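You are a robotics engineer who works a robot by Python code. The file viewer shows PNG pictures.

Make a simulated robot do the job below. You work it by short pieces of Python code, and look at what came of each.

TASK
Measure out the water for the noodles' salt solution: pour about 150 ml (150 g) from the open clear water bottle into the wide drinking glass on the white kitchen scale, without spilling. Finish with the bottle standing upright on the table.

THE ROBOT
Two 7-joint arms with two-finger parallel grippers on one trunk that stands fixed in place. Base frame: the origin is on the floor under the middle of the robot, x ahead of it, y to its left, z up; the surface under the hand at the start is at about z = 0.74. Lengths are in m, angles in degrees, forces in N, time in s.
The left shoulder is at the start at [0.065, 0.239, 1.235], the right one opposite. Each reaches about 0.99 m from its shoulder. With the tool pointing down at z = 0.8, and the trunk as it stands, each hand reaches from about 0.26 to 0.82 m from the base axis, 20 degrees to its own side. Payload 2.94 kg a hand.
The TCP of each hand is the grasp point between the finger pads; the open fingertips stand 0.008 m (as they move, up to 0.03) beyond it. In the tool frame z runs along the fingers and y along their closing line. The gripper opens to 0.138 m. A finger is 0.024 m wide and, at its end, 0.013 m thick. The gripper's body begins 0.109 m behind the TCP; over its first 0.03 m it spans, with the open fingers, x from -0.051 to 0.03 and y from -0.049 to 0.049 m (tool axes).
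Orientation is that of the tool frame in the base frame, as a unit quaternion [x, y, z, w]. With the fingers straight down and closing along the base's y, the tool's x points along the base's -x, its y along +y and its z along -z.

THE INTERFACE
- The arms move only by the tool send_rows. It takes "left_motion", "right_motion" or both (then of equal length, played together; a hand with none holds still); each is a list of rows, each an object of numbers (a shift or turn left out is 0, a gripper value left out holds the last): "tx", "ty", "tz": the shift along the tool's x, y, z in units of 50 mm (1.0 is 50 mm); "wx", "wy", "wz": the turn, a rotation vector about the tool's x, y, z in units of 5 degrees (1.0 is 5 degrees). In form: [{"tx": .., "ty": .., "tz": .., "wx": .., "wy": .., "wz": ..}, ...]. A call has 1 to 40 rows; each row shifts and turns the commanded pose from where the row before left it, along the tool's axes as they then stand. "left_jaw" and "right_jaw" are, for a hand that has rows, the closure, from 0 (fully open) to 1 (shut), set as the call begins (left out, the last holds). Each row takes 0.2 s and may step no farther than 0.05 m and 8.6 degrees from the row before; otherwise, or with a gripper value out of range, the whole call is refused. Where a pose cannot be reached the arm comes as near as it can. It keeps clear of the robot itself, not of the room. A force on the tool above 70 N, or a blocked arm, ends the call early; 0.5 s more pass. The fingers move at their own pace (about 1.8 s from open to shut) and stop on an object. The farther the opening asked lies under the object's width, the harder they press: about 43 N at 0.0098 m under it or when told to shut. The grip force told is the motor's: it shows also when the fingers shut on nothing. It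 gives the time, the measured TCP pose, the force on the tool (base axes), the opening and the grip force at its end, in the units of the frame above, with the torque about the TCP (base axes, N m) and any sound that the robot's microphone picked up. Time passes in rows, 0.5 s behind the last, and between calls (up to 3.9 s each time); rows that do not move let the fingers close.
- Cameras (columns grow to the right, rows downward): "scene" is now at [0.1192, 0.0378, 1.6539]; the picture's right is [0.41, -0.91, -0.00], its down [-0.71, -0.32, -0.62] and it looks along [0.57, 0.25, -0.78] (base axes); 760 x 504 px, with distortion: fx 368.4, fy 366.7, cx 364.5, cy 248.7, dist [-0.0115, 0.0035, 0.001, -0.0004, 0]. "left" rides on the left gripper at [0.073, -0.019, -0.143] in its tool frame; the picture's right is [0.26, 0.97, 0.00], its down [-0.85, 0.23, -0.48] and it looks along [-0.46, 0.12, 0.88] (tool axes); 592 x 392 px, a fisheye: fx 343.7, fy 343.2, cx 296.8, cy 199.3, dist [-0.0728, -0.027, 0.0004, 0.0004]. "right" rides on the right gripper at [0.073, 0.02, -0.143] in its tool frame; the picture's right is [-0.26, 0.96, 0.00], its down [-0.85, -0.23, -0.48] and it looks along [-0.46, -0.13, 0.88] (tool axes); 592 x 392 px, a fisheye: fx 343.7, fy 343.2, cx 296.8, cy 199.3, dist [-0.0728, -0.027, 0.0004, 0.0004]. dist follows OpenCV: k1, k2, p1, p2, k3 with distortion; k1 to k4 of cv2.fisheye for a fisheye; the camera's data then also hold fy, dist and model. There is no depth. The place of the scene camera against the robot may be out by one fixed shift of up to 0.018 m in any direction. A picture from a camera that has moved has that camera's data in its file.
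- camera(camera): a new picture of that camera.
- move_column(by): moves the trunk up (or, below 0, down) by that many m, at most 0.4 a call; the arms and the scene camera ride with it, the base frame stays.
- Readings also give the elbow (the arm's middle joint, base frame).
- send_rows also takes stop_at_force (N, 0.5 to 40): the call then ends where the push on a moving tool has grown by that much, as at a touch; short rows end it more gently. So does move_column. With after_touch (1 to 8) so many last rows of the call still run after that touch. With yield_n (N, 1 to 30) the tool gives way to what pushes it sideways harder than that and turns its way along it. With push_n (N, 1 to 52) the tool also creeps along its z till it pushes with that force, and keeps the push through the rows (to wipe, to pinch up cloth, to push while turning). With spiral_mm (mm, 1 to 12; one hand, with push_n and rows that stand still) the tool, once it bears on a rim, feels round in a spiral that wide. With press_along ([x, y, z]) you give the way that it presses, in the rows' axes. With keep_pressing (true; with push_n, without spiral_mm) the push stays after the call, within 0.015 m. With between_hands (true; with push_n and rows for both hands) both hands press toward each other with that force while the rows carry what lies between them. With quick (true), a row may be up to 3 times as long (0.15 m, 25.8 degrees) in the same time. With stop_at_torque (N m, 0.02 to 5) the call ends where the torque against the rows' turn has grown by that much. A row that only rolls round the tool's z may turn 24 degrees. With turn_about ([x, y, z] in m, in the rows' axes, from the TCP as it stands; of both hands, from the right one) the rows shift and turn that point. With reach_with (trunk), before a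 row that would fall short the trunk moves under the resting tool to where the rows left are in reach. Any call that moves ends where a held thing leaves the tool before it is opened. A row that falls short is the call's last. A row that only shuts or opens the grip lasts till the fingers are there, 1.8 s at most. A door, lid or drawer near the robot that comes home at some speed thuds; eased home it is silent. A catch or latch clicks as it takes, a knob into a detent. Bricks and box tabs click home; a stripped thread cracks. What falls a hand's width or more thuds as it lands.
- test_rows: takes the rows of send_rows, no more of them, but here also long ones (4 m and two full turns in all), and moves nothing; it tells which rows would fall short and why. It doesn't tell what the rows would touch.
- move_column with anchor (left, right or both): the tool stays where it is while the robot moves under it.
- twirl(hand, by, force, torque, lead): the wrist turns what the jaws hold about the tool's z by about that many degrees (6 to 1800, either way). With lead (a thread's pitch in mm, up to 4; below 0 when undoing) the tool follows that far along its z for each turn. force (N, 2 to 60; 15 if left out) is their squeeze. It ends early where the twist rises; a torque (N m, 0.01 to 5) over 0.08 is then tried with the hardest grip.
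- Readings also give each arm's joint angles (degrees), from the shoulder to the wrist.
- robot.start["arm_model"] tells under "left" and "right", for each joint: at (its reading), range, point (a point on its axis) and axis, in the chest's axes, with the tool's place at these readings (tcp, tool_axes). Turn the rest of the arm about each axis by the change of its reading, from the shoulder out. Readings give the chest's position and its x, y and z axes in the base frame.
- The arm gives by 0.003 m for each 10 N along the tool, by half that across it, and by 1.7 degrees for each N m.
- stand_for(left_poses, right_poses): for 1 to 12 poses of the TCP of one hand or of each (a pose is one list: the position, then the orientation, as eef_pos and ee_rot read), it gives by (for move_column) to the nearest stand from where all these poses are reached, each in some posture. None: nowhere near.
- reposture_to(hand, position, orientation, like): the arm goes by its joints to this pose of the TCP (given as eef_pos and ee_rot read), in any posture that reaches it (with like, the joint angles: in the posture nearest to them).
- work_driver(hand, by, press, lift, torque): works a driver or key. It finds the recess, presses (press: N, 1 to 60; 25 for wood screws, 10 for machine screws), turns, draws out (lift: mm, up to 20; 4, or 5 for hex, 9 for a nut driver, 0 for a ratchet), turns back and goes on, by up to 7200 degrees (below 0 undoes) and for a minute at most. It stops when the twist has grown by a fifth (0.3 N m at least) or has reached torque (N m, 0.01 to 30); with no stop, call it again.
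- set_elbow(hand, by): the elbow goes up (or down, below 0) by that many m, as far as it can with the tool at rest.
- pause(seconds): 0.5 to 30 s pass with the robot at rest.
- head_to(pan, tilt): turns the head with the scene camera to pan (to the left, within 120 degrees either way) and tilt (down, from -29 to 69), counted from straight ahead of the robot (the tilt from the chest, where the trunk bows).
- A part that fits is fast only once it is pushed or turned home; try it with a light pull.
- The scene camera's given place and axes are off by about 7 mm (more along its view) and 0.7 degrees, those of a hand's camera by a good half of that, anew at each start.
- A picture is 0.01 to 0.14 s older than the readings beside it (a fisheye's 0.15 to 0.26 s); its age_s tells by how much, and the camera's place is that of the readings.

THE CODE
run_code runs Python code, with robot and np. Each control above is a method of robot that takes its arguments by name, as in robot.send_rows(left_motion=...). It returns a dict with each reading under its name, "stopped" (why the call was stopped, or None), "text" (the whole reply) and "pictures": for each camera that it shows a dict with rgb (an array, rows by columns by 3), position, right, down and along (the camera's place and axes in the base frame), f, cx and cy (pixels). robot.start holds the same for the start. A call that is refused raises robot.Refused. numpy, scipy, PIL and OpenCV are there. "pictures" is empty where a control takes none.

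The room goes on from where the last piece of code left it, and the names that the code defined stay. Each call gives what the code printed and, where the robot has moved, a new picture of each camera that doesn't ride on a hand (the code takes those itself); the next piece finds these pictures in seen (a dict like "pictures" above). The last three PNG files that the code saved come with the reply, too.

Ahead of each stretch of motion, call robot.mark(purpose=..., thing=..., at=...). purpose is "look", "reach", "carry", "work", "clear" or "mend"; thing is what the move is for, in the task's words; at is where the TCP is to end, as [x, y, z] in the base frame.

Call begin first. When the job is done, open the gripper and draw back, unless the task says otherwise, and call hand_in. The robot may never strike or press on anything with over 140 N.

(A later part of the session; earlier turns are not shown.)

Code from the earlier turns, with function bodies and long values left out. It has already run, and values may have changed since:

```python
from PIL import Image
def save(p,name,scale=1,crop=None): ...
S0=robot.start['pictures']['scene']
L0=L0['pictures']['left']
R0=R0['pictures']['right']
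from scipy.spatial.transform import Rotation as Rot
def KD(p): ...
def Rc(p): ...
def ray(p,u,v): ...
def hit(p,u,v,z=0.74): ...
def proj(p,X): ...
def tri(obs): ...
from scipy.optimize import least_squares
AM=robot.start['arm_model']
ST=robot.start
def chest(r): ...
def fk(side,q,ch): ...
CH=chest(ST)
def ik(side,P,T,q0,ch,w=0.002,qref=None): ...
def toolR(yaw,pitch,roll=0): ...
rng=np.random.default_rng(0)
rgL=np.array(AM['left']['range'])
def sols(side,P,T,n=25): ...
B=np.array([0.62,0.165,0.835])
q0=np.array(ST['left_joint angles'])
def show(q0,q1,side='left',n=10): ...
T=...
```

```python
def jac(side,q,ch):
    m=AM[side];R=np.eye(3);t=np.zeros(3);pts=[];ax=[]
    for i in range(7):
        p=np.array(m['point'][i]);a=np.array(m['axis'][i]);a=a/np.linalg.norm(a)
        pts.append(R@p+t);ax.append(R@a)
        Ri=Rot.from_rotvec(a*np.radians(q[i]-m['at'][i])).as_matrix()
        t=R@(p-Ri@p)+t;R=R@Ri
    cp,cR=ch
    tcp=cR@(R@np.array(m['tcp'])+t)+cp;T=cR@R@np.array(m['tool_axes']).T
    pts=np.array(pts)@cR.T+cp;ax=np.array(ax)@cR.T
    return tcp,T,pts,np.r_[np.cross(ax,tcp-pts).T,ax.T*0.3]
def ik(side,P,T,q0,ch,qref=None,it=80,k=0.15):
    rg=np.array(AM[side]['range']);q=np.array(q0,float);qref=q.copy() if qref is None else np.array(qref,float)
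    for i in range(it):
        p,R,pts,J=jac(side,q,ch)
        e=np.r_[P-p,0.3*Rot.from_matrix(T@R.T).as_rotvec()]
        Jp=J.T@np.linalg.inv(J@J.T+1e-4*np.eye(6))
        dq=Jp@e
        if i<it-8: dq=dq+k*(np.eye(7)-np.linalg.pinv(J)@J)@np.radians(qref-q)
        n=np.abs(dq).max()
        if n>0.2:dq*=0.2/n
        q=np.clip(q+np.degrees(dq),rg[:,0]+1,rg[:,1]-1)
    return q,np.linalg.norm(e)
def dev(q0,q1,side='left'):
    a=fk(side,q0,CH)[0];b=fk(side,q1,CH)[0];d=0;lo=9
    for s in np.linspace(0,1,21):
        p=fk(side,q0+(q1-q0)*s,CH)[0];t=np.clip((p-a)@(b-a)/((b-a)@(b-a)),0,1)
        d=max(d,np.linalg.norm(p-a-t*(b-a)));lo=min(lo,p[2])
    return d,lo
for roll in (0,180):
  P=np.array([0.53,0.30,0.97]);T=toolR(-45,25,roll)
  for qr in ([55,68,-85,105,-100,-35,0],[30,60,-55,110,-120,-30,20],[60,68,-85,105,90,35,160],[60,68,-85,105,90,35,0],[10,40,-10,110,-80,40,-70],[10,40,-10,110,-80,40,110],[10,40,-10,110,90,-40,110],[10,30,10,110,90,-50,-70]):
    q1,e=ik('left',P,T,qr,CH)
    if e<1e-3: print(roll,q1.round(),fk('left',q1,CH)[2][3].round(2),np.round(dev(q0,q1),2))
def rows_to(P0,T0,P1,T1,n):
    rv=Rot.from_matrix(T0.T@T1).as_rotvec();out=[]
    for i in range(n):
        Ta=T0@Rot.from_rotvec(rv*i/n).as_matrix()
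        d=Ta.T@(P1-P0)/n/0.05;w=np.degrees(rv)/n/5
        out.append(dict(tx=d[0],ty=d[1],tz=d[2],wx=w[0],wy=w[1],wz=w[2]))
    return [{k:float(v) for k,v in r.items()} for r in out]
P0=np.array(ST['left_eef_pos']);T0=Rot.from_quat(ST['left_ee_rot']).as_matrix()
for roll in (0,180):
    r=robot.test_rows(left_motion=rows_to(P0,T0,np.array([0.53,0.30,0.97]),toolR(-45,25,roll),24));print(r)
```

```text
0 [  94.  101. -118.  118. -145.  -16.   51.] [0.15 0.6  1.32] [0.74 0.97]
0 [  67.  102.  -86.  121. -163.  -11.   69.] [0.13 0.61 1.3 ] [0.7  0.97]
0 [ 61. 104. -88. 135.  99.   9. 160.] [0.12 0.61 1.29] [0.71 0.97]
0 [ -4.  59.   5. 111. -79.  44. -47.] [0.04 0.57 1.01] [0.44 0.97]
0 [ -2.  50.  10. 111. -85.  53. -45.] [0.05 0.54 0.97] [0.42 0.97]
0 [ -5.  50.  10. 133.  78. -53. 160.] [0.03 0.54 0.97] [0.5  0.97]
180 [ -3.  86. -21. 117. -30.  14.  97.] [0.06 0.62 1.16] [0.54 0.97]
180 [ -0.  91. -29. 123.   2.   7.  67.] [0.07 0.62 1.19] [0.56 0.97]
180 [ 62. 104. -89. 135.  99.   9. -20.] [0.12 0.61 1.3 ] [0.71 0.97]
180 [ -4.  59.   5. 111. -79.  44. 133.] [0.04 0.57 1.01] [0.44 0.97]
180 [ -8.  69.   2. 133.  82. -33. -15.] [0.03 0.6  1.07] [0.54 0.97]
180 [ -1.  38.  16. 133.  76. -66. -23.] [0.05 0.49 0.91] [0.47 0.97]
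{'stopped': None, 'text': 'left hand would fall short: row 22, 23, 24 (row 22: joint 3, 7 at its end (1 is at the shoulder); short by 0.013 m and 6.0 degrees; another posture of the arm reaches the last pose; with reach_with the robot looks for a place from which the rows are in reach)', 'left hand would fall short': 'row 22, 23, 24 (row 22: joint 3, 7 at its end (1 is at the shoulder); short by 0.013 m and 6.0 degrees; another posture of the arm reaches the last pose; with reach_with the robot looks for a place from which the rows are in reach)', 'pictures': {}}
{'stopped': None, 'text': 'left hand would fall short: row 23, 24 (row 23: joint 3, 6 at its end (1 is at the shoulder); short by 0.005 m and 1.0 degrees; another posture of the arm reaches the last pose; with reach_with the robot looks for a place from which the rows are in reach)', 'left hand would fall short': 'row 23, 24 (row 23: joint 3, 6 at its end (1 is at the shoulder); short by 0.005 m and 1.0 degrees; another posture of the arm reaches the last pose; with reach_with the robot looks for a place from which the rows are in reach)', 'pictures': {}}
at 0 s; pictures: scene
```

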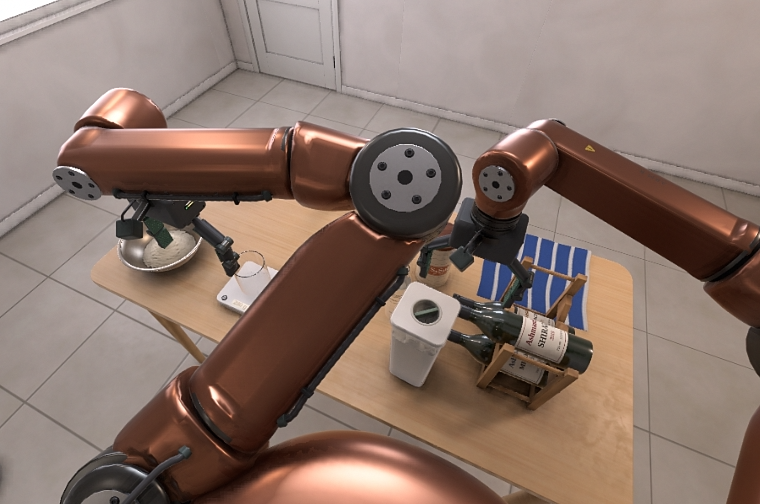

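```python
from scipy.optimize import minimize
# fast FK
def _prep(side):
    m=AM[side];A=np.array(m['axis']);A/=np.linalg.norm(A,axis=1)[:,None]
    return A,np.array(m['point']),np.array(m['at']),np.array(m['tcp']),np.array(m['tool_axes']).T
PRE={s:_prep(s) for s in ('left','right')}
def fkb(side,Q,ch=CH):
    A,Pp,at,tcp,TA=PRE[side];n=len(Q);R=np.tile(np.eye(3),(n,1,1));t=np.zeros((n,3));pts=[]
    for i in range(7):
        pts.append(R@Pp[i]+t)
        Ri=Rot.from_rotvec(np.outer(np.radians(Q[:,i]-at[i]),A[i])).as_matrix()
        t=np.einsum('nij,nj->ni',R,Pp[i]-Ri@Pp[i])+t;R=R@Ri
    cp,cR=ch
    return (R@tcp+t)@cR.T+cp,cR@R@TA,np.stack(pts,1)@cR.T+cp
Tg=toolR(-45,15)
for qr in ([5,20,10,110,84,-55,110],[10,35,-10,110,84,-40,130]):
  for P,T in [(B,Tg),(B-0.12*Tg[:,2],Tg),(np.array([0.56,0.30,0.95]),toolR(-40,20)),(np.array([0.62,0.2,1.0]),toolR(-35,15)),(np.array([0.62,0.5,1.02]),toolR(-15,15)),(np.array([0.52,0.65,0.97]),toolR(-5,15,30)),(np.array([0.52,0.65,0.91]),toolR(-5,0,85))]:
    q1,e=ik('left',P,T,qr,CH);print(P.round(2),q1.round(),round(e,4),fk('left',q1,CH)[2][[3,5]].round(2).tolist())
P1=np.array([0.56,0.30,0.95]);T1=toolR(-40,20)
q1,e=ik('left',P1,T1,[5,20,10,110,84,-55,110],CH)
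def path(W,n=12): return np.vstack([np.linspace(W[i],W[i+1],n,endpoint=False) for i in range(len(W)-1)]+[W[-1]])
def cost(x):
    W=[q0]+list(x.reshape(-1,7))+[q1];Q=path(W);p,T,pts=fkb('left',Q)
    c=np.linalg.norm(np.diff(p,axis=0),axis=1).sum()*2+np.sum(np.linalg.norm(np.radians(np.diff(W,axis=0)),axis=1))*0.3
    return c
for nw in (1,2):
    x0=np.concatenate([q0+(q1-q0)*(i+1)/(nw+1) for i in range(nw)])
    s=minimize(lambda x:cost(x*50),x0/50,bounds=[((a+8)/50,(b-8)/50) for a,b in rgL]*nw,method='L-BFGS-B')
    W=[q0]+list((s.x*50).reshape(-1,7))+[q1];print(s.fun,np.round(W))
    for i in range(len(W)-1): print(dev(W[i],W[i+1]));show(W[i],W[i+1],n=5)
```

```text
[0.62 0.16 0.84] [  6.  10.   3. 112.  61. -57. 133.] 0.0 [[0.09, 0.31, 0.84], [0.44, 0.34, 0.9]]
[0.54 0.25 0.87] [ -5.  19.  11. 124.  74. -60. 134.] 0.0 [[0.02, 0.37, 0.85], [0.36, 0.42, 0.93]]
[0.56 0.3  0.95] [  2.  25.  17. 130.  68. -68. 152.] 0.0 [[0.06, 0.41, 0.87], [0.38, 0.46, 1.04]]
[0.62 0.2  1.  ] [ 14.   6.   9. 131.  42. -73. 158.] 0.0 [[0.14, 0.29, 0.84], [0.42, 0.34, 1.07]]
[0.62 0.5  1.02] [ 10.  27.  32. 119.  58. -66. 159.] 0.0 [[0.12, 0.43, 0.88], [0.38, 0.56, 1.09]]
[0.52 0.65 0.97] [ -7.  34.  42. 112.  73. -54. 120.] 0.0 [[0.0, 0.48, 0.91], [0.27, 0.67, 1.04]]
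[0.52 0.65 0.91] [ -4.  23.  47. 101.  93. -49.  34.] 0.0 [[0.01, 0.42, 0.87], [0.26, 0.67, 0.91]]
[0.62 0.16 0.84] [  6.  26. -11. 112.  65. -39. 143.] 0.0 [[0.09, 0.41, 0.87], [0.44, 0.34, 0.9]]
[0.54 0.25 0.87] [ -7.  38.  -2. 124.  79. -39. 139.] 0.0 [[0.01, 0.48, 0.91], [0.36, 0.42, 0.93]]
[0.56 0.3  0.95] [ -3.  42.   7. 129.  71. -49. 159.] 0.0 [[0.04, 0.5, 0.93], [0.38, 0.46, 1.04]]
[0.62 0.2  1.  ] [ 11.  21.  -1. 131.  43. -59. 170.] 0.0 [[0.13, 0.38, 0.86], [0.42, 0.34, 1.07]]
[0.62 0.5  1.02] [  2.  40.  23. 119.  61. -50. 168.] 0.0 [[0.07, 0.5, 0.92], [0.38, 0.56, 1.09]]
[0.52 0.65 0.97] [-17.  45.  35. 112.  78. -38. 125.] 0.0 [[-0.05, 0.52, 0.96], [0.27, 0.67, 1.04]]
[0.52 0.65 0.91] [ -8.  27.  42. 101.  99. -43.  33.] 0.0 [[-0.01, 0.44, 0.88], [0.26, 0.67, 0.91]]
3.312914259797557 [[126.   2.  99. 133.  60.  86.  71.]
 [ 38. -15.  37. 108.  46.  57. 108.]
 [  2.  25.  17. 130.  68. -68. 152.]]
(np.float64(0.15049153282679292), np.float64(1.1296700304127612))
0.0 tcp [0.36 0.47 1.13] z [ 0. -0. -1.] wr [0.36 0.47 1.39] el [0.38 0.11 1.4 ]
0.2 tcp [0.32 0.55 1.14] z [-0.31  0.32 -0.9 ] wr [0.4  0.47 1.37] el [0.42 0.12 1.29]
0.4 tcp [0.31 0.6  1.18] z [-0.55  0.57 -0.61] wr [0.45 0.45 1.33] el [0.42 0.13 1.18]
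0.6 tcp [0.34 0.62 1.21] z [-0.63  0.75 -0.21] wr [0.5  0.42 1.26] el [0.4  0.14 1.07]
0.8 tcp [0.41 0.6  1.2 ] z [-0.5   0.85  0.17] wr [0.53 0.39 1.16] el [0.34 0.14 0.98]
1.0 tcp [0.48 0.56 1.14] z [-0.2   0.88  0.43] wr [0.53 0.34 1.03] el [0.26 0.14 0.91]
(np.float64(0.1758992111462762), np.float64(0.9499999999999997))
0.0 tcp [0.48 0.56 1.14] z [-0.2   0.88  0.43] wr [0.53 0.34 1.03] el [0.26 0.14 0.91]
0.2 tcp [0.55 0.58 1.2 ] z [0.17 0.73 0.66] wr [0.5  0.39 1.03] el [0.23 0.2  0.88]
0.4 tcp [0.61 0.53 1.22] z [0.55 0.42 0.72] wr [0.47 0.42 1.03] el [0.2  0.26 0.86]
0.6 tcp [0.65 0.45 1.18] z [0.84 0.01 0.55] wr [0.43 0.44 1.04] el [0.16 0.31 0.85]
0.8 tcp [0.64 0.36 1.08] z [ 0.91 -0.37  0.15] wr [0.4  0.45 1.04] el [0.11 0.36 0.85]
1.0 tcp [0.56 0.3  0.95] z [ 0.72 -0.6  -0.34] wr [0.38 0.46 1.04] el [0.06 0.41 0.87]
2.9040282072208488 [[126.   2.  99. 133.  60.  86.  71.]
 [ 64. -15.  54. 111.  53.  79.  95.]
 [ -7. -15.  18. 132.  57.   2. 128.]
 [  2.  25.  17. 130.  68. -68. 152.]]
(np.float64(0.06368240165682801), np.float64(1.1301832587616316))
0.0 tcp [0.36 0.47 1.13] z [ 0. -0. -1.] wr [0.36 0.47 1.39] el [0.38 0.11 1.4 ]
0.2 tcp [0.34 0.52 1.14] z [-0.2   0.21 -0.96] wr [0.39 0.46 1.38] el [0.41 0.11 1.32]
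0.4 tcp [0.34 0.55 1.15] z [-0.38  0.4  -0.83] wr [0.44 0.45 1.36] el [0.42 0.11 1.24]
0.6 tcp [0.35 0.57 1.16] z [-0.51  0.56 -0.65] wr [0.49 0.42 1.33] el [0.42 0.11 1.16]
0.8 tcp [0.38 0.57 1.16] z [-0.58  0.7  -0.42] wr [0.53 0.39 1.27] el [0.39 0.11 1.09]
1.0 tcp [0.42 0.56 1.14] z [-0.56  0.81 -0.2 ] wr [0.56 0.35 1.19] el [0.36 0.11 1.02]
(np.float64(0.05127796104404271), np.float64(1.0320621248069086))
0.0 tcp [0.42 0.56 1.14] z [-0.56  0.81 -0.2 ] wr [0.56 0.35 1.19] el [0.36 0.11 1.02]
0.2 tcp [0.42 0.59 1.15] z [-0.43  0.89  0.14] wr [0.53 0.36 1.12] el [0.31 0.13 0.95]
0.4 tcp [0.44 0.6  1.16] z [-0.18  0.89  0.41] wr [0.48 0.37 1.05] el [0.25 0.15 0.9 ]
0.6 tcp [0.47 0.57 1.14] z [0.14 0.81 0.57] wr [0.43 0.36 1.  ] el [0.17 0.16 0.86]
0.8 tcp [0.5  0.52 1.1 ] z [0.48 0.66 0.58] wr [0.38 0.35 0.95] el [0.09 0.16 0.84]
1.0 tcp [0.51 0.46 1.03] z [0.76 0.45 0.46] wr [0.31 0.34 0.91] el [0.01 0.16 0.84]
(np.float64(0.06515577011239179), np.float64(0.9499999999999998))
0.0 tcp [0.51 0.46 1.03] z [0.76 0.45 0.46] wr [0.31 0.34 0.91] el [0.01 0.16 0.84]
0.2 tcp [0.55 0.41 1.04] z [0.89 0.17 0.43] wr [0.32 0.37 0.93] el [0.02 0.21 0.83]
0.4 tcp [0.58 0.36 1.03] z [ 0.94 -0.11  0.32] wr [0.34 0.39 0.95] el [0.03 0.26 0.83]
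0.6 tcp [0.59 0.33 1.01] z [ 0.93 -0.35  0.14] wr [0.35 0.42 0.98] el [0.04 0.31 0.83]
0.8 tcp [0.58 0.3  0.98] z [ 0.85 -0.52 -0.09] wr [0.36 0.44 1.01] el [0.05 0.36 0.85]
1.0 tcp [0.56 0.3  0.95] z [ 0.72 -0.6  -0.34] wr [0.38 0.46 1.04] el [0.06 0.41 0.87]
at 0 s; pictures: none, as the robot has not moved
```

```python
def boxd(X,lo,hi): return np.linalg.norm(np.maximum(np.maximum(np.array(lo)-X,X-np.array(hi)),0),axis=-1)
def links(p,pts):
    s=np.linspace(0,1,5)[None,:,None]
    up=pts[:,1:2]+(pts[:,3:4]-pts[:,1:2])*s;fo=pts[:,3:4]+(pts[:,5:6]-pts[:,3:4])*s;ha=pts[:,5:6]+(p[:,None]-pts[:,5:6])*s
    return up[:,2:],fo,ha
def clear(Q):
    p,T,pts=fkb('left',Q);up,fo,ha=links(p,pts);X=np.concatenate([up,fo,ha],1)
    return dict(white=boxd(X,[.42,.01,.7],[.53,.12,1.04]).min(1),glass=boxd(X,[.42,.46,.7],[.57,.62,.89]).min(1),table=boxd(X,[.33,-.45,.7],[1.06,1.06,.74]).min(1),
      trunk=boxd(np.concatenate([up[:,1:],fo,ha],1),[-.12,-.13,.5],[.14,.13,1.35]).min(1),rarm=boxd(X,[.44,-.05,1.1],[.55,.08,1.42]).min(1))
need=dict(white=.13,glass=.13,table=.15,trunk=.13,rarm=.11)
def plan(q1,nw=1,tries=3):
    def cost(x):
        W=[q0]+list(x.reshape(-1,7)*50)+[q1];Q=path(W,14);p,T,pts=fkb('left',Q)
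        c=np.linalg.norm(np.diff(p,axis=0),axis=1).sum()*2+np.sum(np.linalg.norm(np.radians(np.diff(W,axis=0)),axis=1))*0.4
        for k,v in clear(Q).items(): c+=200*np.sum(np.maximum(need[k]-v,0)**2)
        for i in range(nw+1):
            s=p[14*i:14*i+15];a,b=s[0],s[-1];t=np.clip((s-a)@(b-a)/((b-a)@(b-a)+1e-9),0,1)
            d=np.linalg.norm(s-a-t[:,None]*(b-a),axis=1)
            c+=200*np.sum(np.maximum(d-0.17,0)**2)+200*np.sum(np.maximum(min(a[2],b[2])-0.02-s[:,2],0)**2)
        return c
    best=None
    for t in range(tries):
        x0=np.concatenate([q0+(q1-q0)*(i+1)/(nw+1)+(t>0)*rng.normal(0,20,7) for i in range(nw)])
        s=minimize(cost,x0/50,bounds=[((a+8)/50,(b-8)/50) for a,b in rgL]*nw,method='L-BFGS-B')
        if best is None or s.fun<best.fun:best=s
    W=[q0]+list((best.x*50).reshape(-1,7))+[q1]
    return best.fun,W
P1=np.array([0.53,0.275,0.92]);res={}
for name,roll,qr in [('C',0,[5,20,10,110,84,-55,110]),('A',0,[7,18,1,90,-96,48,-70]),('Adown',180,[7,18,1,90,-96,48,110]),('B',0,[50,65,-80,100,-110,-25,10]),('Bdown',180,[50,65,-80,110,87,39,0])]:
    q1,e=ik('left',P1,toolR(-45,15,roll),qr,CH)
    for nw in (1,2):
        f,W=plan(q1,nw,2);res[name,nw]=W
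        print(name,nw,round(e,4),round(f,2),np.round(W[1:]).tolist(),[round(float(dev(W[i],W[i+1])[0]),2) for i in range(nw+1)],{k:round(float(v.min()),3) for k,v in clear(path(W)).items()})
```

```text
C 1 0.0 5.72 [[5.0, 24.0, 18.0, 135.0, 84.0, 73.0, 107.0], [-4.0, 23.0, 16.0, 129.0, 77.0, -63.0, 140.0]] [0.17, 0.17] {'white': 0.154, 'glass': 0.098, 'table': 0.18, 'trunk': 0.161, 'rarm': 0.065}
C 2 0.0 5.51 [[48.0, 29.0, 32.0, 113.0, 83.0, 107.0, 97.0], [10.0, 6.0, 28.0, 136.0, 81.0, 43.0, 115.0], [-4.0, 23.0, 16.0, 129.0, 77.0, -63.0, 140.0]] [0.06, 0.01, 0.16] {'white': 0.155, 'glass': 0.098, 'table': 0.18, 'trunk': 0.155, 'rarm': 0.067}
A 1 0.0 5.19 [[17.0, 31.0, 39.0, 104.0, -10.0, 107.0, -10.0], [-4.0, 29.0, 14.0, 106.0, -87.0, 57.0, -63.0]] [0.17, 0.09] {'white': 0.154, 'glass': 0.098, 'table': 0.18, 'trunk': 0.161, 'rarm': 0.068}
A 2 0.0 5.19 [[16.0, 31.0, 39.0, 105.0, -10.0, 107.0, -9.0], [16.0, 31.0, 39.0, 105.0, -10.0, 107.0, -9.0], [-4.0, 29.0, 14.0, 106.0, -87.0, 57.0, -63.0]] [0.17, 0.0, 0.09] {'white': 0.154, 'glass': 0.098, 'table': 0.18, 'trunk': 0.161, 'rarm': 0.068}
Adown 1 0.0 4.98 [[18.0, 31.0, 40.0, 104.0, -11.0, 107.0, 99.0], [-4.0, 29.0, 14.0, 106.0, -87.0, 57.0, 117.0]] [0.17, 0.09] {'white': 0.154, 'glass': 0.098, 'table': 0.18, 'trunk': 0.161, 'rarm': 0.068}
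Adown 2 0.0 4.98 [[18.0, 31.0, 40.0, 104.0, -11.0, 107.0, 100.0], [18.0, 31.0, 40.0, 104.0, -11.0, 107.0, 100.0], [-4.0, 29.0, 14.0, 106.0, -87.0, 57.0, 117.0]] [0.17, 0.0, 0.09] {'white': 0.155, 'glass': 0.098, 'table': 0.18, 'trunk': 0.161, 'rarm': 0.068}
B 1 0.0 6.38 [[-0.0, 41.0, 34.0, 86.0, -3.0, 107.0, 50.0], [53.0, 92.0, -87.0, 110.0, -124.0, -27.0, 20.0]] [0.17, 0.16] {'white': 0.129, 'glass': 0.098, 'table': 0.179, 'trunk': 0.161, 'rarm': 0.068}
B 2 0.0 6.01 [[79.0, 66.0, 40.0, 136.0, -7.0, 107.0, 55.0], [38.0, 109.0, -14.0, 136.0, -24.0, 107.0, 45.0], [53.0, 92.0, -87.0, 110.0, -124.0, -27.0, 20.0]] [0.14, 0.05, 0.05] {'white': 0.13, 'glass': 0.098, 'table': 0.18, 'trunk': 0.125, 'rarm': 0.068}
Bdown 1 0.0 7.03 [[101.0, 39.0, 14.0, 77.0, 150.0, 107.0, 27.0], [47.0, 94.0, -86.0, 131.0, 92.0, 25.0, -23.0]] [0.18, 0.18] {'white': 0.155, 'glass': 0.099, 'table': 0.18, 'trunk': 0.161, 'rarm': 0.068}
Bdown 2 0.0 5.63 [[31.0, 38.0, -0.0, 129.0, 76.0, 107.0, 25.0], [16.0, 73.0, -29.0, 136.0, 86.0, 101.0, 9.0], [47.0, 94.0, -86.0, 131.0, 92.0, 25.0, -23.0]] [0.17, 0.03, 0.14] {'white': 0.127, 'glass': 0.099, 'table': 0.18, 'trunk': 0.161, 'rarm': 0.068}
at 0 s; pictures: none, as the robot has not moved
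```

```python
P1=np.array([0.53,0.265,0.925]);T1=toolR(-47,15)
q1,e=ik('left',P1,T1,[5,20,10,110,84,-55,110],CH)
need['rarm']=0.065;need['glass']=0.11
f,W=plan(q1,1,3);print(f,np.round(W),{k:round(float(v.min()),3) for k,v in clear(path(W)).items()})
for i in range(2): print(dev(W[i],W[i+1]));show(W[i],W[i+1],n=8)
```

```text
4.149472716985465 [[126.   2.  99. 133.  60.  86.  71.]
 [ 42.  10.  33.  98.  65.  64. 102.]
 [ -4.  24.  15. 129.  78. -63. 141.]] {'white': 0.123, 'glass': 0.105, 'table': 0.173, 'trunk': 0.161, 'rarm': 0.06}
(np.float64(0.1569807510513219), np.float64(1.1301832587616316))
0.0 tcp [0.36 0.47 1.13] z [ 0. -0. -1.] wr [0.36 0.47 1.39] el [0.38 0.11 1.4 ]
0.12 tcp [0.34 0.54 1.14] z [-0.14  0.19 -0.97] wr [0.37 0.49 1.39] el [0.41 0.13 1.34]
0.25 tcp [0.32 0.59 1.17] z [-0.29  0.38 -0.88] wr [0.39 0.5  1.39] el [0.43 0.16 1.28]
0.38 tcp [0.31 0.64 1.2 ] z [-0.43  0.54 -0.72] wr [0.42 0.5  1.38] el [0.44 0.18 1.22]
0.5 tcp [0.32 0.67 1.23] z [-0.54  0.67 -0.51] wr [0.46 0.5  1.36] el [0.44 0.21 1.16]
0.62 tcp [0.35 0.69 1.26] z [-0.59  0.77 -0.26] wr [0.5  0.49 1.33] el [0.42 0.23 1.09]
0.75 tcp [0.39 0.69 1.27] z [-0.56  0.83  0.  ] wr [0.54 0.48 1.27] el [0.4  0.25 1.03]
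0.88 tcp [0.45 0.68 1.26] z [-0.46  0.86  0.24] wr [0.57 0.47 1.2 ] el [0.36 0.27 0.98]
1.0 tcp [0.51 0.67 1.22] z [-0.28  0.85  0.44] wr [0.58 0.45 1.11] el [0.31 0.29 0.93]
(np.float64(0.17176479369212105), np.float64(0.9249999999999999))
0.0 tcp [0.51 0.67 1.22] z [-0.28  0.85  0.44] wr [0.58 0.45 1.11] el [0.31 0.29 0.93]
0.12 tcp [0.55 0.66 1.25] z [-0.03  0.78  0.62] wr [0.55 0.46 1.09] el [0.28 0.31 0.91]
0.25 tcp [0.59 0.63 1.26] z [0.23 0.63 0.74] wr [0.53 0.47 1.07] el [0.25 0.33 0.89]
0.38 tcp [0.63 0.58 1.25] z [0.49 0.42 0.76] wr [0.5  0.47 1.06] el [0.22 0.34 0.88]
0.5 tcp [0.65 0.52 1.22] z [0.7  0.17 0.69] wr [0.47 0.47 1.04] el [0.18 0.36 0.87]
0.62 tcp [0.66 0.44 1.16] z [ 0.85 -0.09  0.52] wr [0.45 0.47 1.03] el [0.14 0.37 0.86]
0.75 tcp [0.65 0.37 1.09] z [ 0.89 -0.35  0.29] wr [0.42 0.46 1.02] el [0.1  0.39 0.86]
0.88 tcp [0.6  0.31 1.01] z [ 0.83 -0.56  0.01] wr [0.39 0.46 1.  ] el [0.07 0.4  0.86]
1.0 tcp [0.53 0.26 0.92] z [ 0.66 -0.71 -0.26] wr [0.36 0.45 0.99] el [0.03 0.41 0.86]
at 0 s; pictures: none, as the robot has not moved
```

```python
def brief(r,side='left'):
    print({k:r.get(k) for k in ('stopped','time_s',side+'_eef_pos',side+'_ee_rot',side+'_force',side+'_ft_torque',side+'_grip_width',side+'_grasp_force',side+'_joint angles',side+'_elbow','chest position')})
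robot.mark(purpose='reach',thing='open clear water bottle',at=P1.tolist())
pw,Tw,_=fk('left',W[1],CH)
r=robot.reposture_to(hand='left',position=pw.tolist(),orientation=Rot.from_matrix(Tw).as_quat().tolist(),like=W[1].tolist());brief(r)
if r['stopped'] is None and np.abs(np.array(r['left_joint angles'])-W[1]).max()<12:
    r=robot.reposture_to(hand='left',position=P1.tolist(),orientation=Rot.from_matrix(T1).as_quat().tolist(),like=W[2].tolist());brief(r)
print(r['text'])
L1=robot.camera(camera='left')['pictures']['left'];save(L1,'l.png',2)
```

```text
Traceback (most recent call last):
  File "code10", line 6, in <module>
    r=robot.reposture_to(hand='left',position=pw.tolist(),orientation=Rot.from_matrix(Tw).as_quat().tolist(),like=W[1].tolist());brief(r)
Refused: it found no way there; nothing moved
at 0 s; pictures: scene
```

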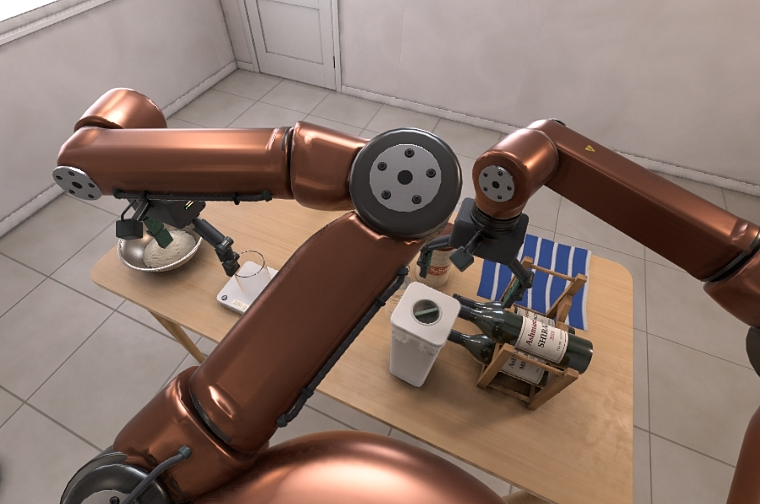

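```python
RP=np.array([[.509,.017,1.36],[.509,.017,1.28],[.509,.05,1.23],[.438,.038,1.248],[.509,.10,1.17],[.509,.095,1.11]])
def clear(Q):
    p,T,pts=fkb('left',Q);up,fo,ha=links(p,pts);X=np.concatenate([up,fo,ha],1)
    return dict(white=boxd(X,[.42,.01,.7],[.53,.12,1.04]).min(1),glass=boxd(X,[.42,.46,.7],[.57,.62,.89]).min(1),table=boxd(X,[.33,-.45,.7],[1.06,1.06,.74]).min(1),
      trunk=boxd(np.concatenate([up[:,1:],fo,ha],1),[-.12,-.13,.5],[.14,.13,1.35]).min(1),rarm=np.linalg.norm(X[:,:,None]-RP[None,None],axis=-1).min((1,2)))
print(clear(q0[None]),clear(path(W))['rarm'].min())
need=dict(white=.16,glass=.11,table=.16,trunk=.15,rarm=.17)
for nw in (1,2):
    f,W=plan(q1,nw,4);res['C',nw]=W;print(f,np.round(W),{k:round(float(v.min()),3) for k,v in clear(path(W)).items()})
    for i in range(nw+1): print(dev(W[i],W[i+1]));show(W[i],W[i+1],n=5)
```

```text
{'white': array([0.3392]), 'glass': array([0.2486]), 'table': array([0.3902]), 'trunk': array([0.1607]), 'rarm': array([0.1645])} 0.11760011480357797
4.692540735528746 [[126.   2.  99. 133.  60.  86.  71.]
 [ 95.  18.  58.  74.  63.  75.  92.]
 [ -4.  24.  15. 129.  78. -63. 141.]] {'white': 0.145, 'glass': 0.105, 'table': 0.185, 'trunk': 0.161, 'rarm': 0.163}
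(np.float64(0.059022209932919636), np.float64(1.1301832587616316))
0.0 tcp [0.36 0.47 1.13] z [ 0. -0. -1.] wr [0.36 0.47 1.39] el [0.38 0.11 1.4 ]
0.2 tcp [0.38 0.55 1.18] z [-0.06  0.23 -0.97] wr [0.4  0.49 1.43] el [0.4  0.14 1.37]
0.4 tcp [0.41 0.62 1.25] z [-0.15  0.45 -0.88] wr [0.44 0.5  1.47] el [0.42 0.17 1.35]
0.6 tcp [0.44 0.67 1.31] z [-0.23  0.65 -0.73] wr [0.5 0.5 1.5] el [0.43 0.2  1.32]
0.8 tcp [0.48 0.69 1.36] z [-0.29  0.8  -0.52] wr [0.56 0.49 1.5 ] el [0.44 0.23 1.29]
1.0 tcp [0.54 0.71 1.4 ] z [-0.32  0.9  -0.29] wr [0.63 0.47 1.47] el [0.44 0.25 1.26]
(np.float64(0.1721810564501173), np.float64(0.9249999999999999))
0.0 tcp [0.54 0.71 1.4 ] z [-0.32  0.9  -0.29] wr [0.63 0.47 1.47] el [0.44 0.25 1.26]
0.2 tcp [0.54 0.75 1.44] z [-0.24  0.92  0.32] wr [0.6  0.51 1.36] el [0.43 0.3  1.13]
0.4 tcp [0.6  0.69 1.45] z [0.12 0.63 0.77] wr [0.57 0.53 1.26] el [0.37 0.34 1.02]
0.6 tcp [0.67 0.55 1.36] z [0.61 0.14 0.78] wr [0.52 0.52 1.16] el [0.28 0.38 0.93]
0.8 tcp [0.67 0.39 1.15] z [ 0.87 -0.36  0.33] wr [0.45 0.49 1.07] el [0.16 0.4  0.88]
1.0 tcp [0.53 0.26 0.92] z [ 0.66 -0.71 -0.26] wr [0.36 0.45 0.99] el [0.03 0.41 0.86]
4.165299266959943 [[126.   2.  99. 133.  60.  86.  71.]
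 [100.  17.  67. 106.  67.  90.  85.]
 [  8.   3.  34. 129.  78.  23. 117.]
 [ -4.  24.  15. 129.  78. -63. 141.]] {'white': 0.145, 'glass': 0.105, 'table': 0.167, 'trunk': 0.147, 'rarm': 0.163}
(np.float64(0.017113520235280563), np.float64(1.1301832587616316))
0.0 tcp [0.36 0.47 1.13] z [ 0. -0. -1.] wr [0.36 0.47 1.39] el [0.38 0.11 1.4 ]
0.2 tcp [0.36 0.52 1.16] z [-0.02  0.11 -0.99] wr [0.36 0.49 1.41] el [0.4  0.14 1.38]
0.4 tcp [0.36 0.57 1.18] z [-0.06  0.22 -0.97] wr [0.37 0.51 1.44] el [0.41 0.16 1.36]
0.6 tcp [0.36 0.61 1.22] z [-0.11  0.33 -0.94] wr [0.39 0.52 1.46] el [0.43 0.19 1.33]
0.8 tcp [0.36 0.64 1.25] z [-0.18  0.43 -0.88] wr [0.4  0.53 1.48] el [0.43 0.22 1.31]
1.0 tcp [0.36 0.67 1.28] z [-0.26  0.53 -0.81] wr [0.43 0.53 1.49] el [0.44 0.24 1.28]
(np.float64(0.06628339617061625), np.float64(1.1827332024508743))
0.0 tcp [0.36 0.67 1.28] z [-0.26  0.53 -0.81] wr [0.43 0.53 1.49] el [0.44 0.24 1.28]
0.2 tcp [0.33 0.71 1.28] z [-0.51  0.73 -0.46] wr [0.46 0.52 1.4 ] el [0.44 0.26 1.16]
0.4 tcp [0.33 0.72 1.3 ] z [-0.56  0.83 -0.01] wr [0.47 0.51 1.3 ] el [0.4  0.28 1.04]
0.6 tcp [0.36 0.71 1.3 ] z [-0.4   0.83  0.39] wr [0.46 0.5  1.2 ] el [0.32 0.29 0.94]
0.8 tcp [0.4  0.68 1.26] z [-0.08  0.76  0.65] wr [0.42 0.48 1.09] el [0.22 0.29 0.87]
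1.0 tcp [0.44 0.63 1.18] z [0.32 0.64 0.7 ] wr [0.36 0.46 1.  ] el [0.1  0.29 0.83]
(np.float64(0.12793191441559856), np.float64(0.9249999999999999))
0.0 tcp [0.44 0.63 1.18] z [0.32 0.64 0.7 ] wr [0.36 0.46 1.  ] el [0.1  0.29 0.83]
0.2 tcp [0.52 0.56 1.19] z [0.6  0.36 0.71] wr [0.36 0.46 1.01] el [0.08 0.31 0.83]
0.4 tcp [0.57 0.47 1.16] z [0.8  0.04 0.6 ] wr [0.36 0.46 1.01] el [0.07 0.34 0.84]
0.6 tcp [0.59 0.38 1.1 ] z [ 0.89 -0.28  0.37] wr [0.36 0.46 1.  ] el [0.06 0.36 0.85]
0.8 tcp [0.58 0.31 1.02] z [ 0.84 -0.54  0.07] wr [0.36 0.45 1.  ] el [0.04 0.39 0.85]
1.0 tcp [0.53 0.26 0.92] z [ 0.66 -0.71 -0.26] wr [0.36 0.45 0.99] el [0.03 0.41 0.86]
at 0 s; pictures: none, as the robot has not moved
```

```python
W=res['C',1]
robot.mark(purpose='reach',thing='open clear water bottle',at=P1.tolist())
pw,Tw,_=fk('left',W[1],CH)
r=robot.reposture_to(hand='left',position=pw.tolist(),orientation=Rot.from_matrix(Tw).as_quat().tolist(),like=W[1].tolist());brief(r)
if r['stopped'] is None and np.abs(np.array(r['left_joint angles'])-W[1]).max()<10:
    r=robot.reposture_to(hand='left',position=P1.tolist(),orientation=Rot.from_matrix(T1).as_quat().tolist(),like=W[2].tolist());brief(r)
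print(r['text'])
L1=robot.camera(camera='left')['pictures']['left'];save(L1,'l.png',2)
```

```text
{'stopped': None, 'time_s': 2.8, 'left_eef_pos': [0.5452, 0.7066, 1.3969], 'left_ee_rot': [0.053, 0.802, 0.547, -0.234], 'left_force': [-0.1, -0.1, -0.3], 'left_ft_torque': [0.02, -0.03, -0.07], 'left_grip_width': 0.1382, 'left_grasp_force': 0.0, 'left_joint angles': [118.5, 15.8, 93.6, 66.6, 20.7, 60.4, 113.8], 'left_elbow': [0.4109, 0.2057, 1.3824], 'chest position': [0.0256, -0.0007, 1.2018]}
time_s: 2.8
left_eef_pos: [0.5452, 0.7066, 1.3969]
left_ee_rot: [0.053, 0.802, 0.547, -0.234]
left_force: [-0.1, -0.1, -0.3]
left_ft_torque: [0.02, -0.03, -0.07]
left_grip_width: 0.1382
left_grasp_force: 0.0
left_joint angles: [118.5, 15.8, 93.6, 66.6, 20.7, 60.4, 113.8]
left_elbow: [0.4109, 0.2057, 1.3824]
right_eef_pos: [0.5089, 0.0178, 1.1049]
right_ee_rot: [0.0, 1.0, 0.001, 0.0]
right_force: [-0.2, 0.6, 0.0]
right_ft_torque: [-0.05, 0.01, -0.02]
right_grip_width: 0.138
right_grasp_force: 0.0
right_joint angles: [104.7, 39.0, -74.0, 85.7, -74.5, 94.4, -110.6]
right_elbow: [0.4237, -0.3166, 1.3283]
trunk travel left (down, up): [-0.375, 0.359]
chest position: [0.0256, -0.0007, 1.2018]
chest axes: [[0.9974, 0.0, -0.0716], [0.0, 1.0, -0.0002], [0.0716, 0.0002, 0.9974]]
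head pan, tilt: [24.2, 51.5]
at 3 s; pictures: scene, l.png
```

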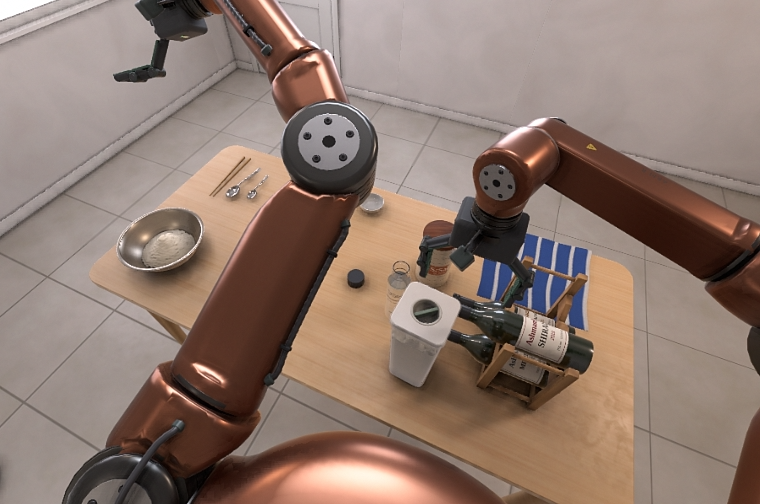

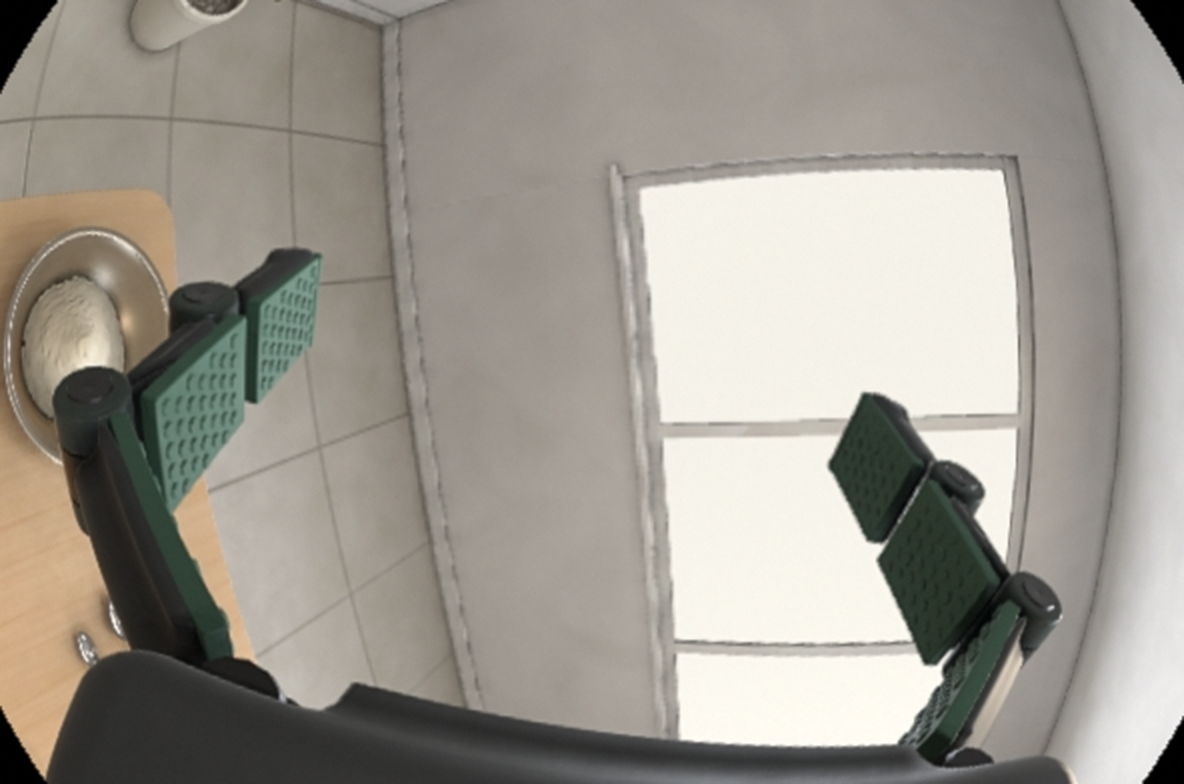

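```python
S1=seen['scene'];save(S1,'s.png',8,(370,245,440,335))
qn=np.array(r['left_joint angles']);CH=chest(r)
for qr in ([5,5,25,110,70,-75,125],[5,20,10,110,84,-55,110],[-10,45,0,125,84,-35,150]):
    qq,e=ik('left',P1,T1,qr,CH);print(qq.round(),np.round(dev(qn,qq),3),{k:round(float(v.min()),3) for k,v in clear(path([qn,qq],30)).items()})
show(qn,q1)
```

```text
[  3.   8.  26. 129.  72. -82. 136.] [0.154 0.925] {'white': 0.145, 'glass': 0.107, 'table': 0.17, 'trunk': 0.168, 'rarm': 0.167}
[ -3.  25.  15. 129.  78. -63. 141.] [0.142 0.925] {'white': 0.145, 'glass': 0.107, 'table': 0.188, 'trunk': 0.202, 'rarm': 0.19}
[ -8.  48.   2. 129.  86. -37. 145.] [0.21  0.925] {'white': 0.145, 'glass': 0.107, 'table': 0.188, 'trunk': 0.202, 'rarm': 0.217}
0.0 tcp [0.54 0.71 1.4 ] z [-0.32  0.9  -0.29] wr [0.62 0.47 1.47] el [0.41 0.21 1.38]
0.1 tcp [0.52 0.77 1.38] z [-0.34  0.94 -0.08] wr [0.61 0.53 1.4 ] el [0.43 0.23 1.31]
0.2 tcp [0.5  0.81 1.39] z [-0.32  0.93  0.17] wr [0.58 0.57 1.35] el [0.44 0.26 1.24]
0.3 tcp [0.5  0.82 1.41] z [-0.21  0.88  0.42] wr [0.55 0.6  1.3 ] el [0.44 0.29 1.16]
0.4 tcp [0.52 0.8  1.44] z [-0.02  0.76  0.65] wr [0.52 0.61 1.27] el [0.41 0.32 1.09]
0.5 tcp [0.56 0.75 1.44] z [0.24 0.58 0.78] wr [0.5  0.6  1.24] el [0.38 0.34 1.02]
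0.6 tcp [0.62 0.67 1.4 ] z [0.53 0.34 0.78] wr [0.48 0.58 1.2 ] el [0.32 0.36 0.96]
0.7 tcp [0.66 0.57 1.31] z [0.78 0.06 0.62] wr [0.46 0.56 1.15] el [0.26 0.38 0.92]
0.8 tcp [0.68 0.47 1.19] z [ 0.91 -0.22  0.35] wr [0.44 0.53 1.1 ] el [0.19 0.4  0.88]
0.9 tcp [0.63 0.36 1.05] z [ 0.87 -0.49  0.02] wr [0.41 0.49 1.04] el [0.11 0.41 0.87]
1.0 tcp [0.53 0.26 0.92] z [ 0.66 -0.71 -0.26] wr [0.36 0.45 0.99] el [0.03 0.41 0.86]
at 3 s; pictures: s.png
```

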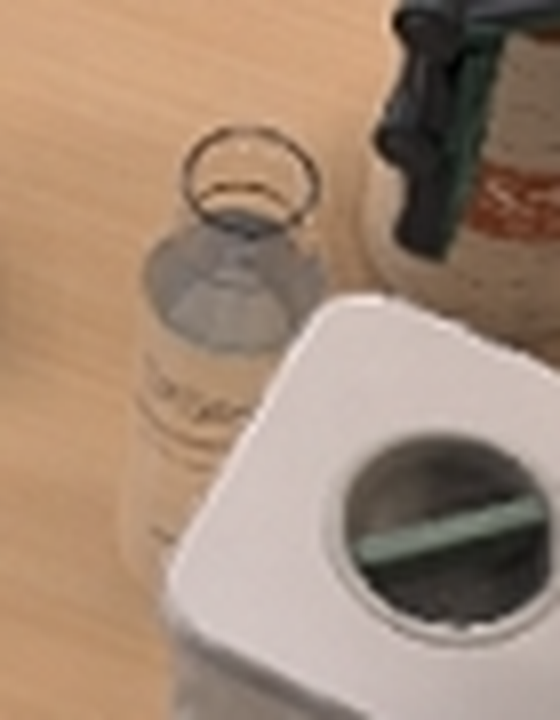

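```python
robot.mark(purpose='reach',thing='open clear water bottle',at=P1.tolist())
r=robot.reposture_to(hand='left',position=P1.tolist(),orientation=Rot.from_matrix(T1).as_quat().tolist(),like=q1.tolist());brief(r)
L1=robot.camera(camera='left')['pictures']['left'];save(L1,'l.png',2)
```

```text
{'stopped': None, 'time_s': 8.4, 'left_eef_pos': [0.5304, 0.2638, 0.9248], 'left_ee_rot': [0.726, -0.315, 0.561, 0.242], 'left_force': [0.6, 0.9, -0.3], 'left_ft_torque': [0.02, -0.03, 0.01], 'left_grip_width': 0.1382, 'left_grasp_force': 0.1, 'left_joint angles': [-7.9, 49.8, 0.4, 128.9, 85.6, -34.7, 145.1], 'left_elbow': [0.0151, 0.5372, 0.962], 'chest position': [0.026, -0.0, 1.2039]}
at 8 s; pictures: scene, l.png
```

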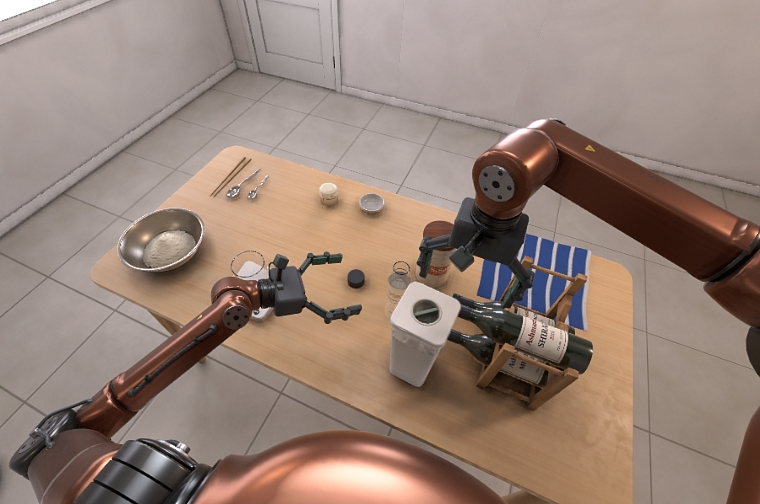

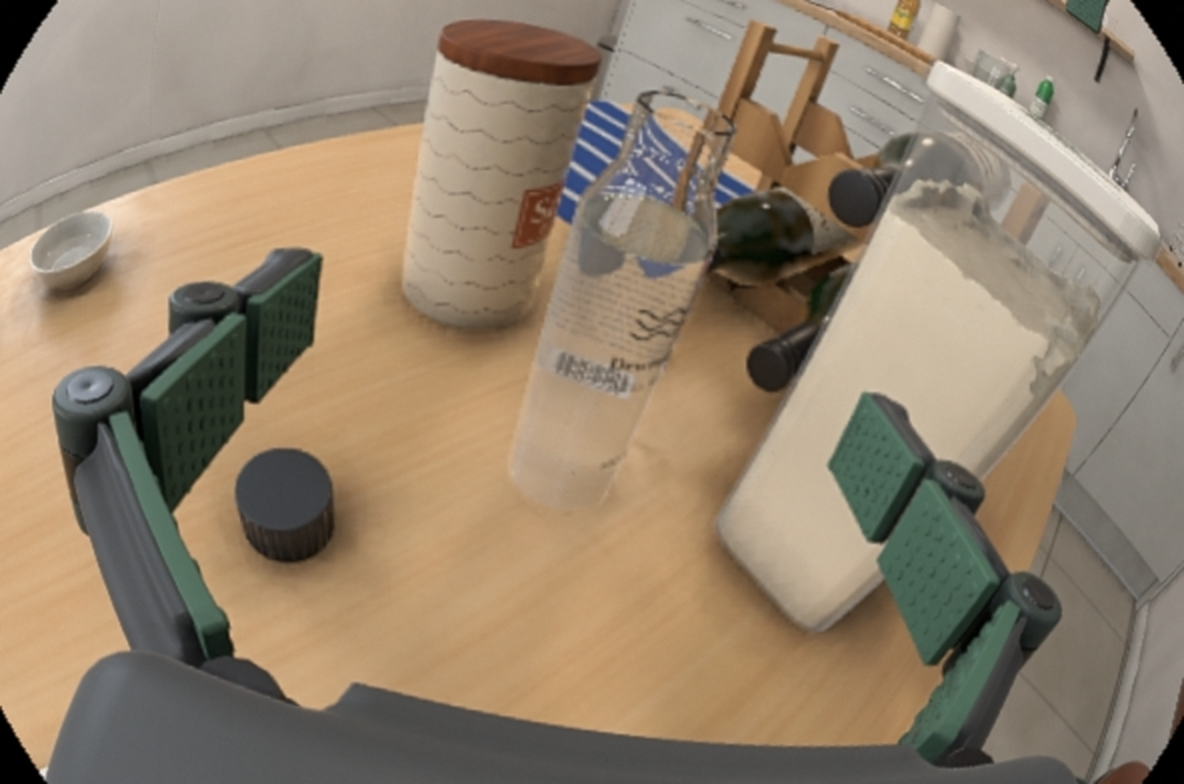

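```python
S2=seen['scene'];R2=robot.camera(camera='right')['pictures']['right']
save(L1,'l.png',5,(240,30,390,270))
print('mouth',tri([(L1,686/2,113/2),(S2,370+251/8,245+180/8)]))
print('cap top',tri([(L1,285/2,487/2),(L0,825/5,60+785/5)]),tri([(L1,285/2,487/2),(R0,380+625/6,80+300/6)]),tri([(L1,285/2,487/2),(S2,355.7,276.5)]))
print('base',hit(L1,560/2,474/2))
save(S2,'s.png',6,(300,235,450,335))
```

```text
mouth (array([0.6043, 0.1624, 0.9578]), [array([-1.7, -2.5]), array([-0.,  1.])])
cap top (array([0.584 , 0.3236, 0.8588]), [array([1.2, 3.6]), array([-0.5,  1.4])]) (array([0.6445, 0.3016, 0.7739]), [array([2.2, 2.7]), array([1. , 1.7])]) (array([0.6477, 0.3032, 0.7778]), [array([-1.1, -1.6]), array([-0.1,  0.6])])
base [0.6057 0.1562 0.74  ]
at 8 s; pictures: l.png, s.png
```

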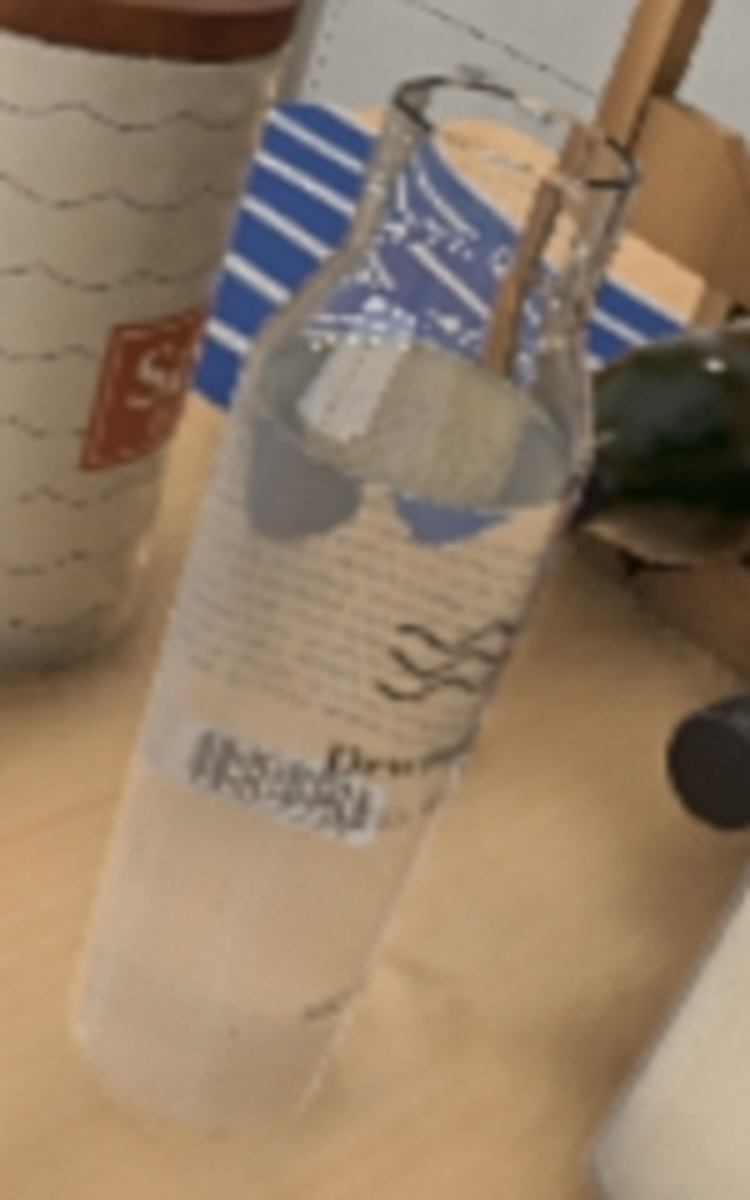

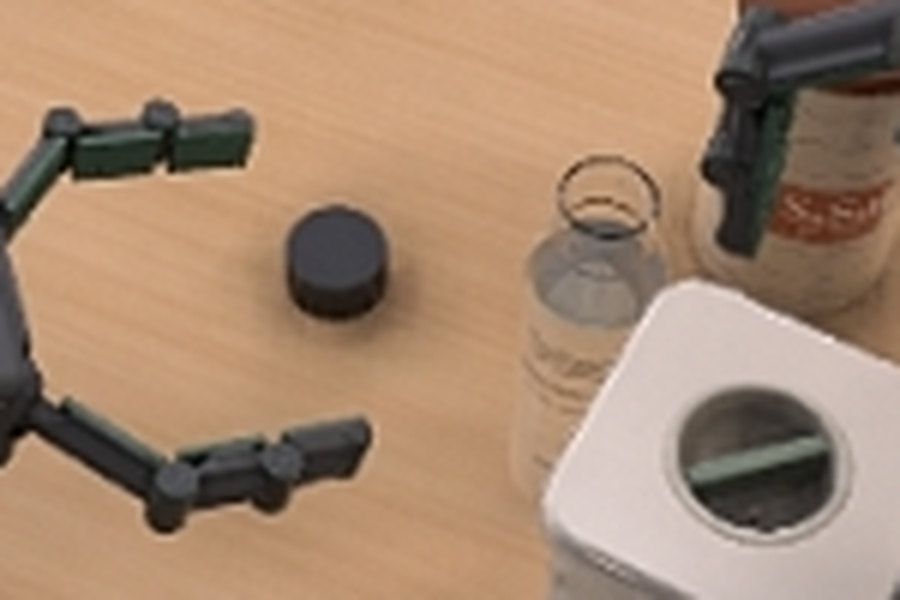

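```python
def pose(r,side='left'): return np.array(r[side+'_eef_pos']),Rot.from_quat(r[side+'_ee_rot']).as_matrix()
Pn,Tn=pose(r);r1=r
for x in (.012,-.012):
    for y in (-.069,.069): print(x,y,proj(L1,Pn+Tn@np.array([x,y,.008]))[0],proj(S2,Pn+Tn@np.array([x,y,.008]))[0])
def grid(p,crop,sc,name,pts=None,step=10):
    from PIL import ImageDraw
    im=Image.fromarray(p['rgb'].astype('uint8')).crop(crop);im=im.resize((im.width*sc,im.height*sc),Image.BICUBIC);d=ImageDraw.Draw(im)
    for u in range((crop[0]//step+1)*step,crop[2],step):
        d.line([((u-crop[0]+.5)*sc,0),((u-crop[0]+.5)*sc,8)],fill=(255,0,0));d.text(((u-crop[0]+.5)*sc+2,8),str(u),fill=(255,0,0))
    for v in range((crop[1]//step+1)*step,crop[3],step):
        d.line([(0,(v-crop[1]+.5)*sc),(8,(v-crop[1]+.5)*sc)],fill=(255,0,0));d.text((10,(v-crop[1]+.5)*sc-5),str(v),fill=(255,0,0))
    if pts is not None:
        for u,v in pts:
            x,y=(u-crop[0]+.5)*sc,(v-crop[1]+.5)*sc;d.ellipse([x-1.5,y-1.5,x+1.5,y+1.5],fill=(255,0,0))
    if name: im.save(name)
    return im
def hcat(ims,name):
    o=Image.new('RGB',(sum(i.width for i in ims),max(i.height for i in ims)));x=0
    for i in ims:o.paste(i,(x,0));x+=i.width
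    o.save(name)
pp=np.array([Pn+Tn@np.array([x,y,.008]) for x in (.012,-.012) for y in (-.069,.069)])
hcat([grid(L0,(110,115,175,210),8,None,proj(L1,pp)),grid(L0,(400,185,475,280),8,None,proj(L1,pp))],'a.png')
grid(S2,(215,235,375,330),8,'b.png',proj(S2,pp))
```

```text
0.012 -0.069 [168.0801 130.8483] [344.0235 259.6546]
0.012 0.069 [430.1606 196.916 ] [362.27   306.7849]
-0.012 -0.069 [163.0918 174.3068] [342.0799 265.8515]
-0.012 0.069 [412.3334 233.39  ] [359.7655 312.6216]
at 8 s; pictures: a.png, b.png
```

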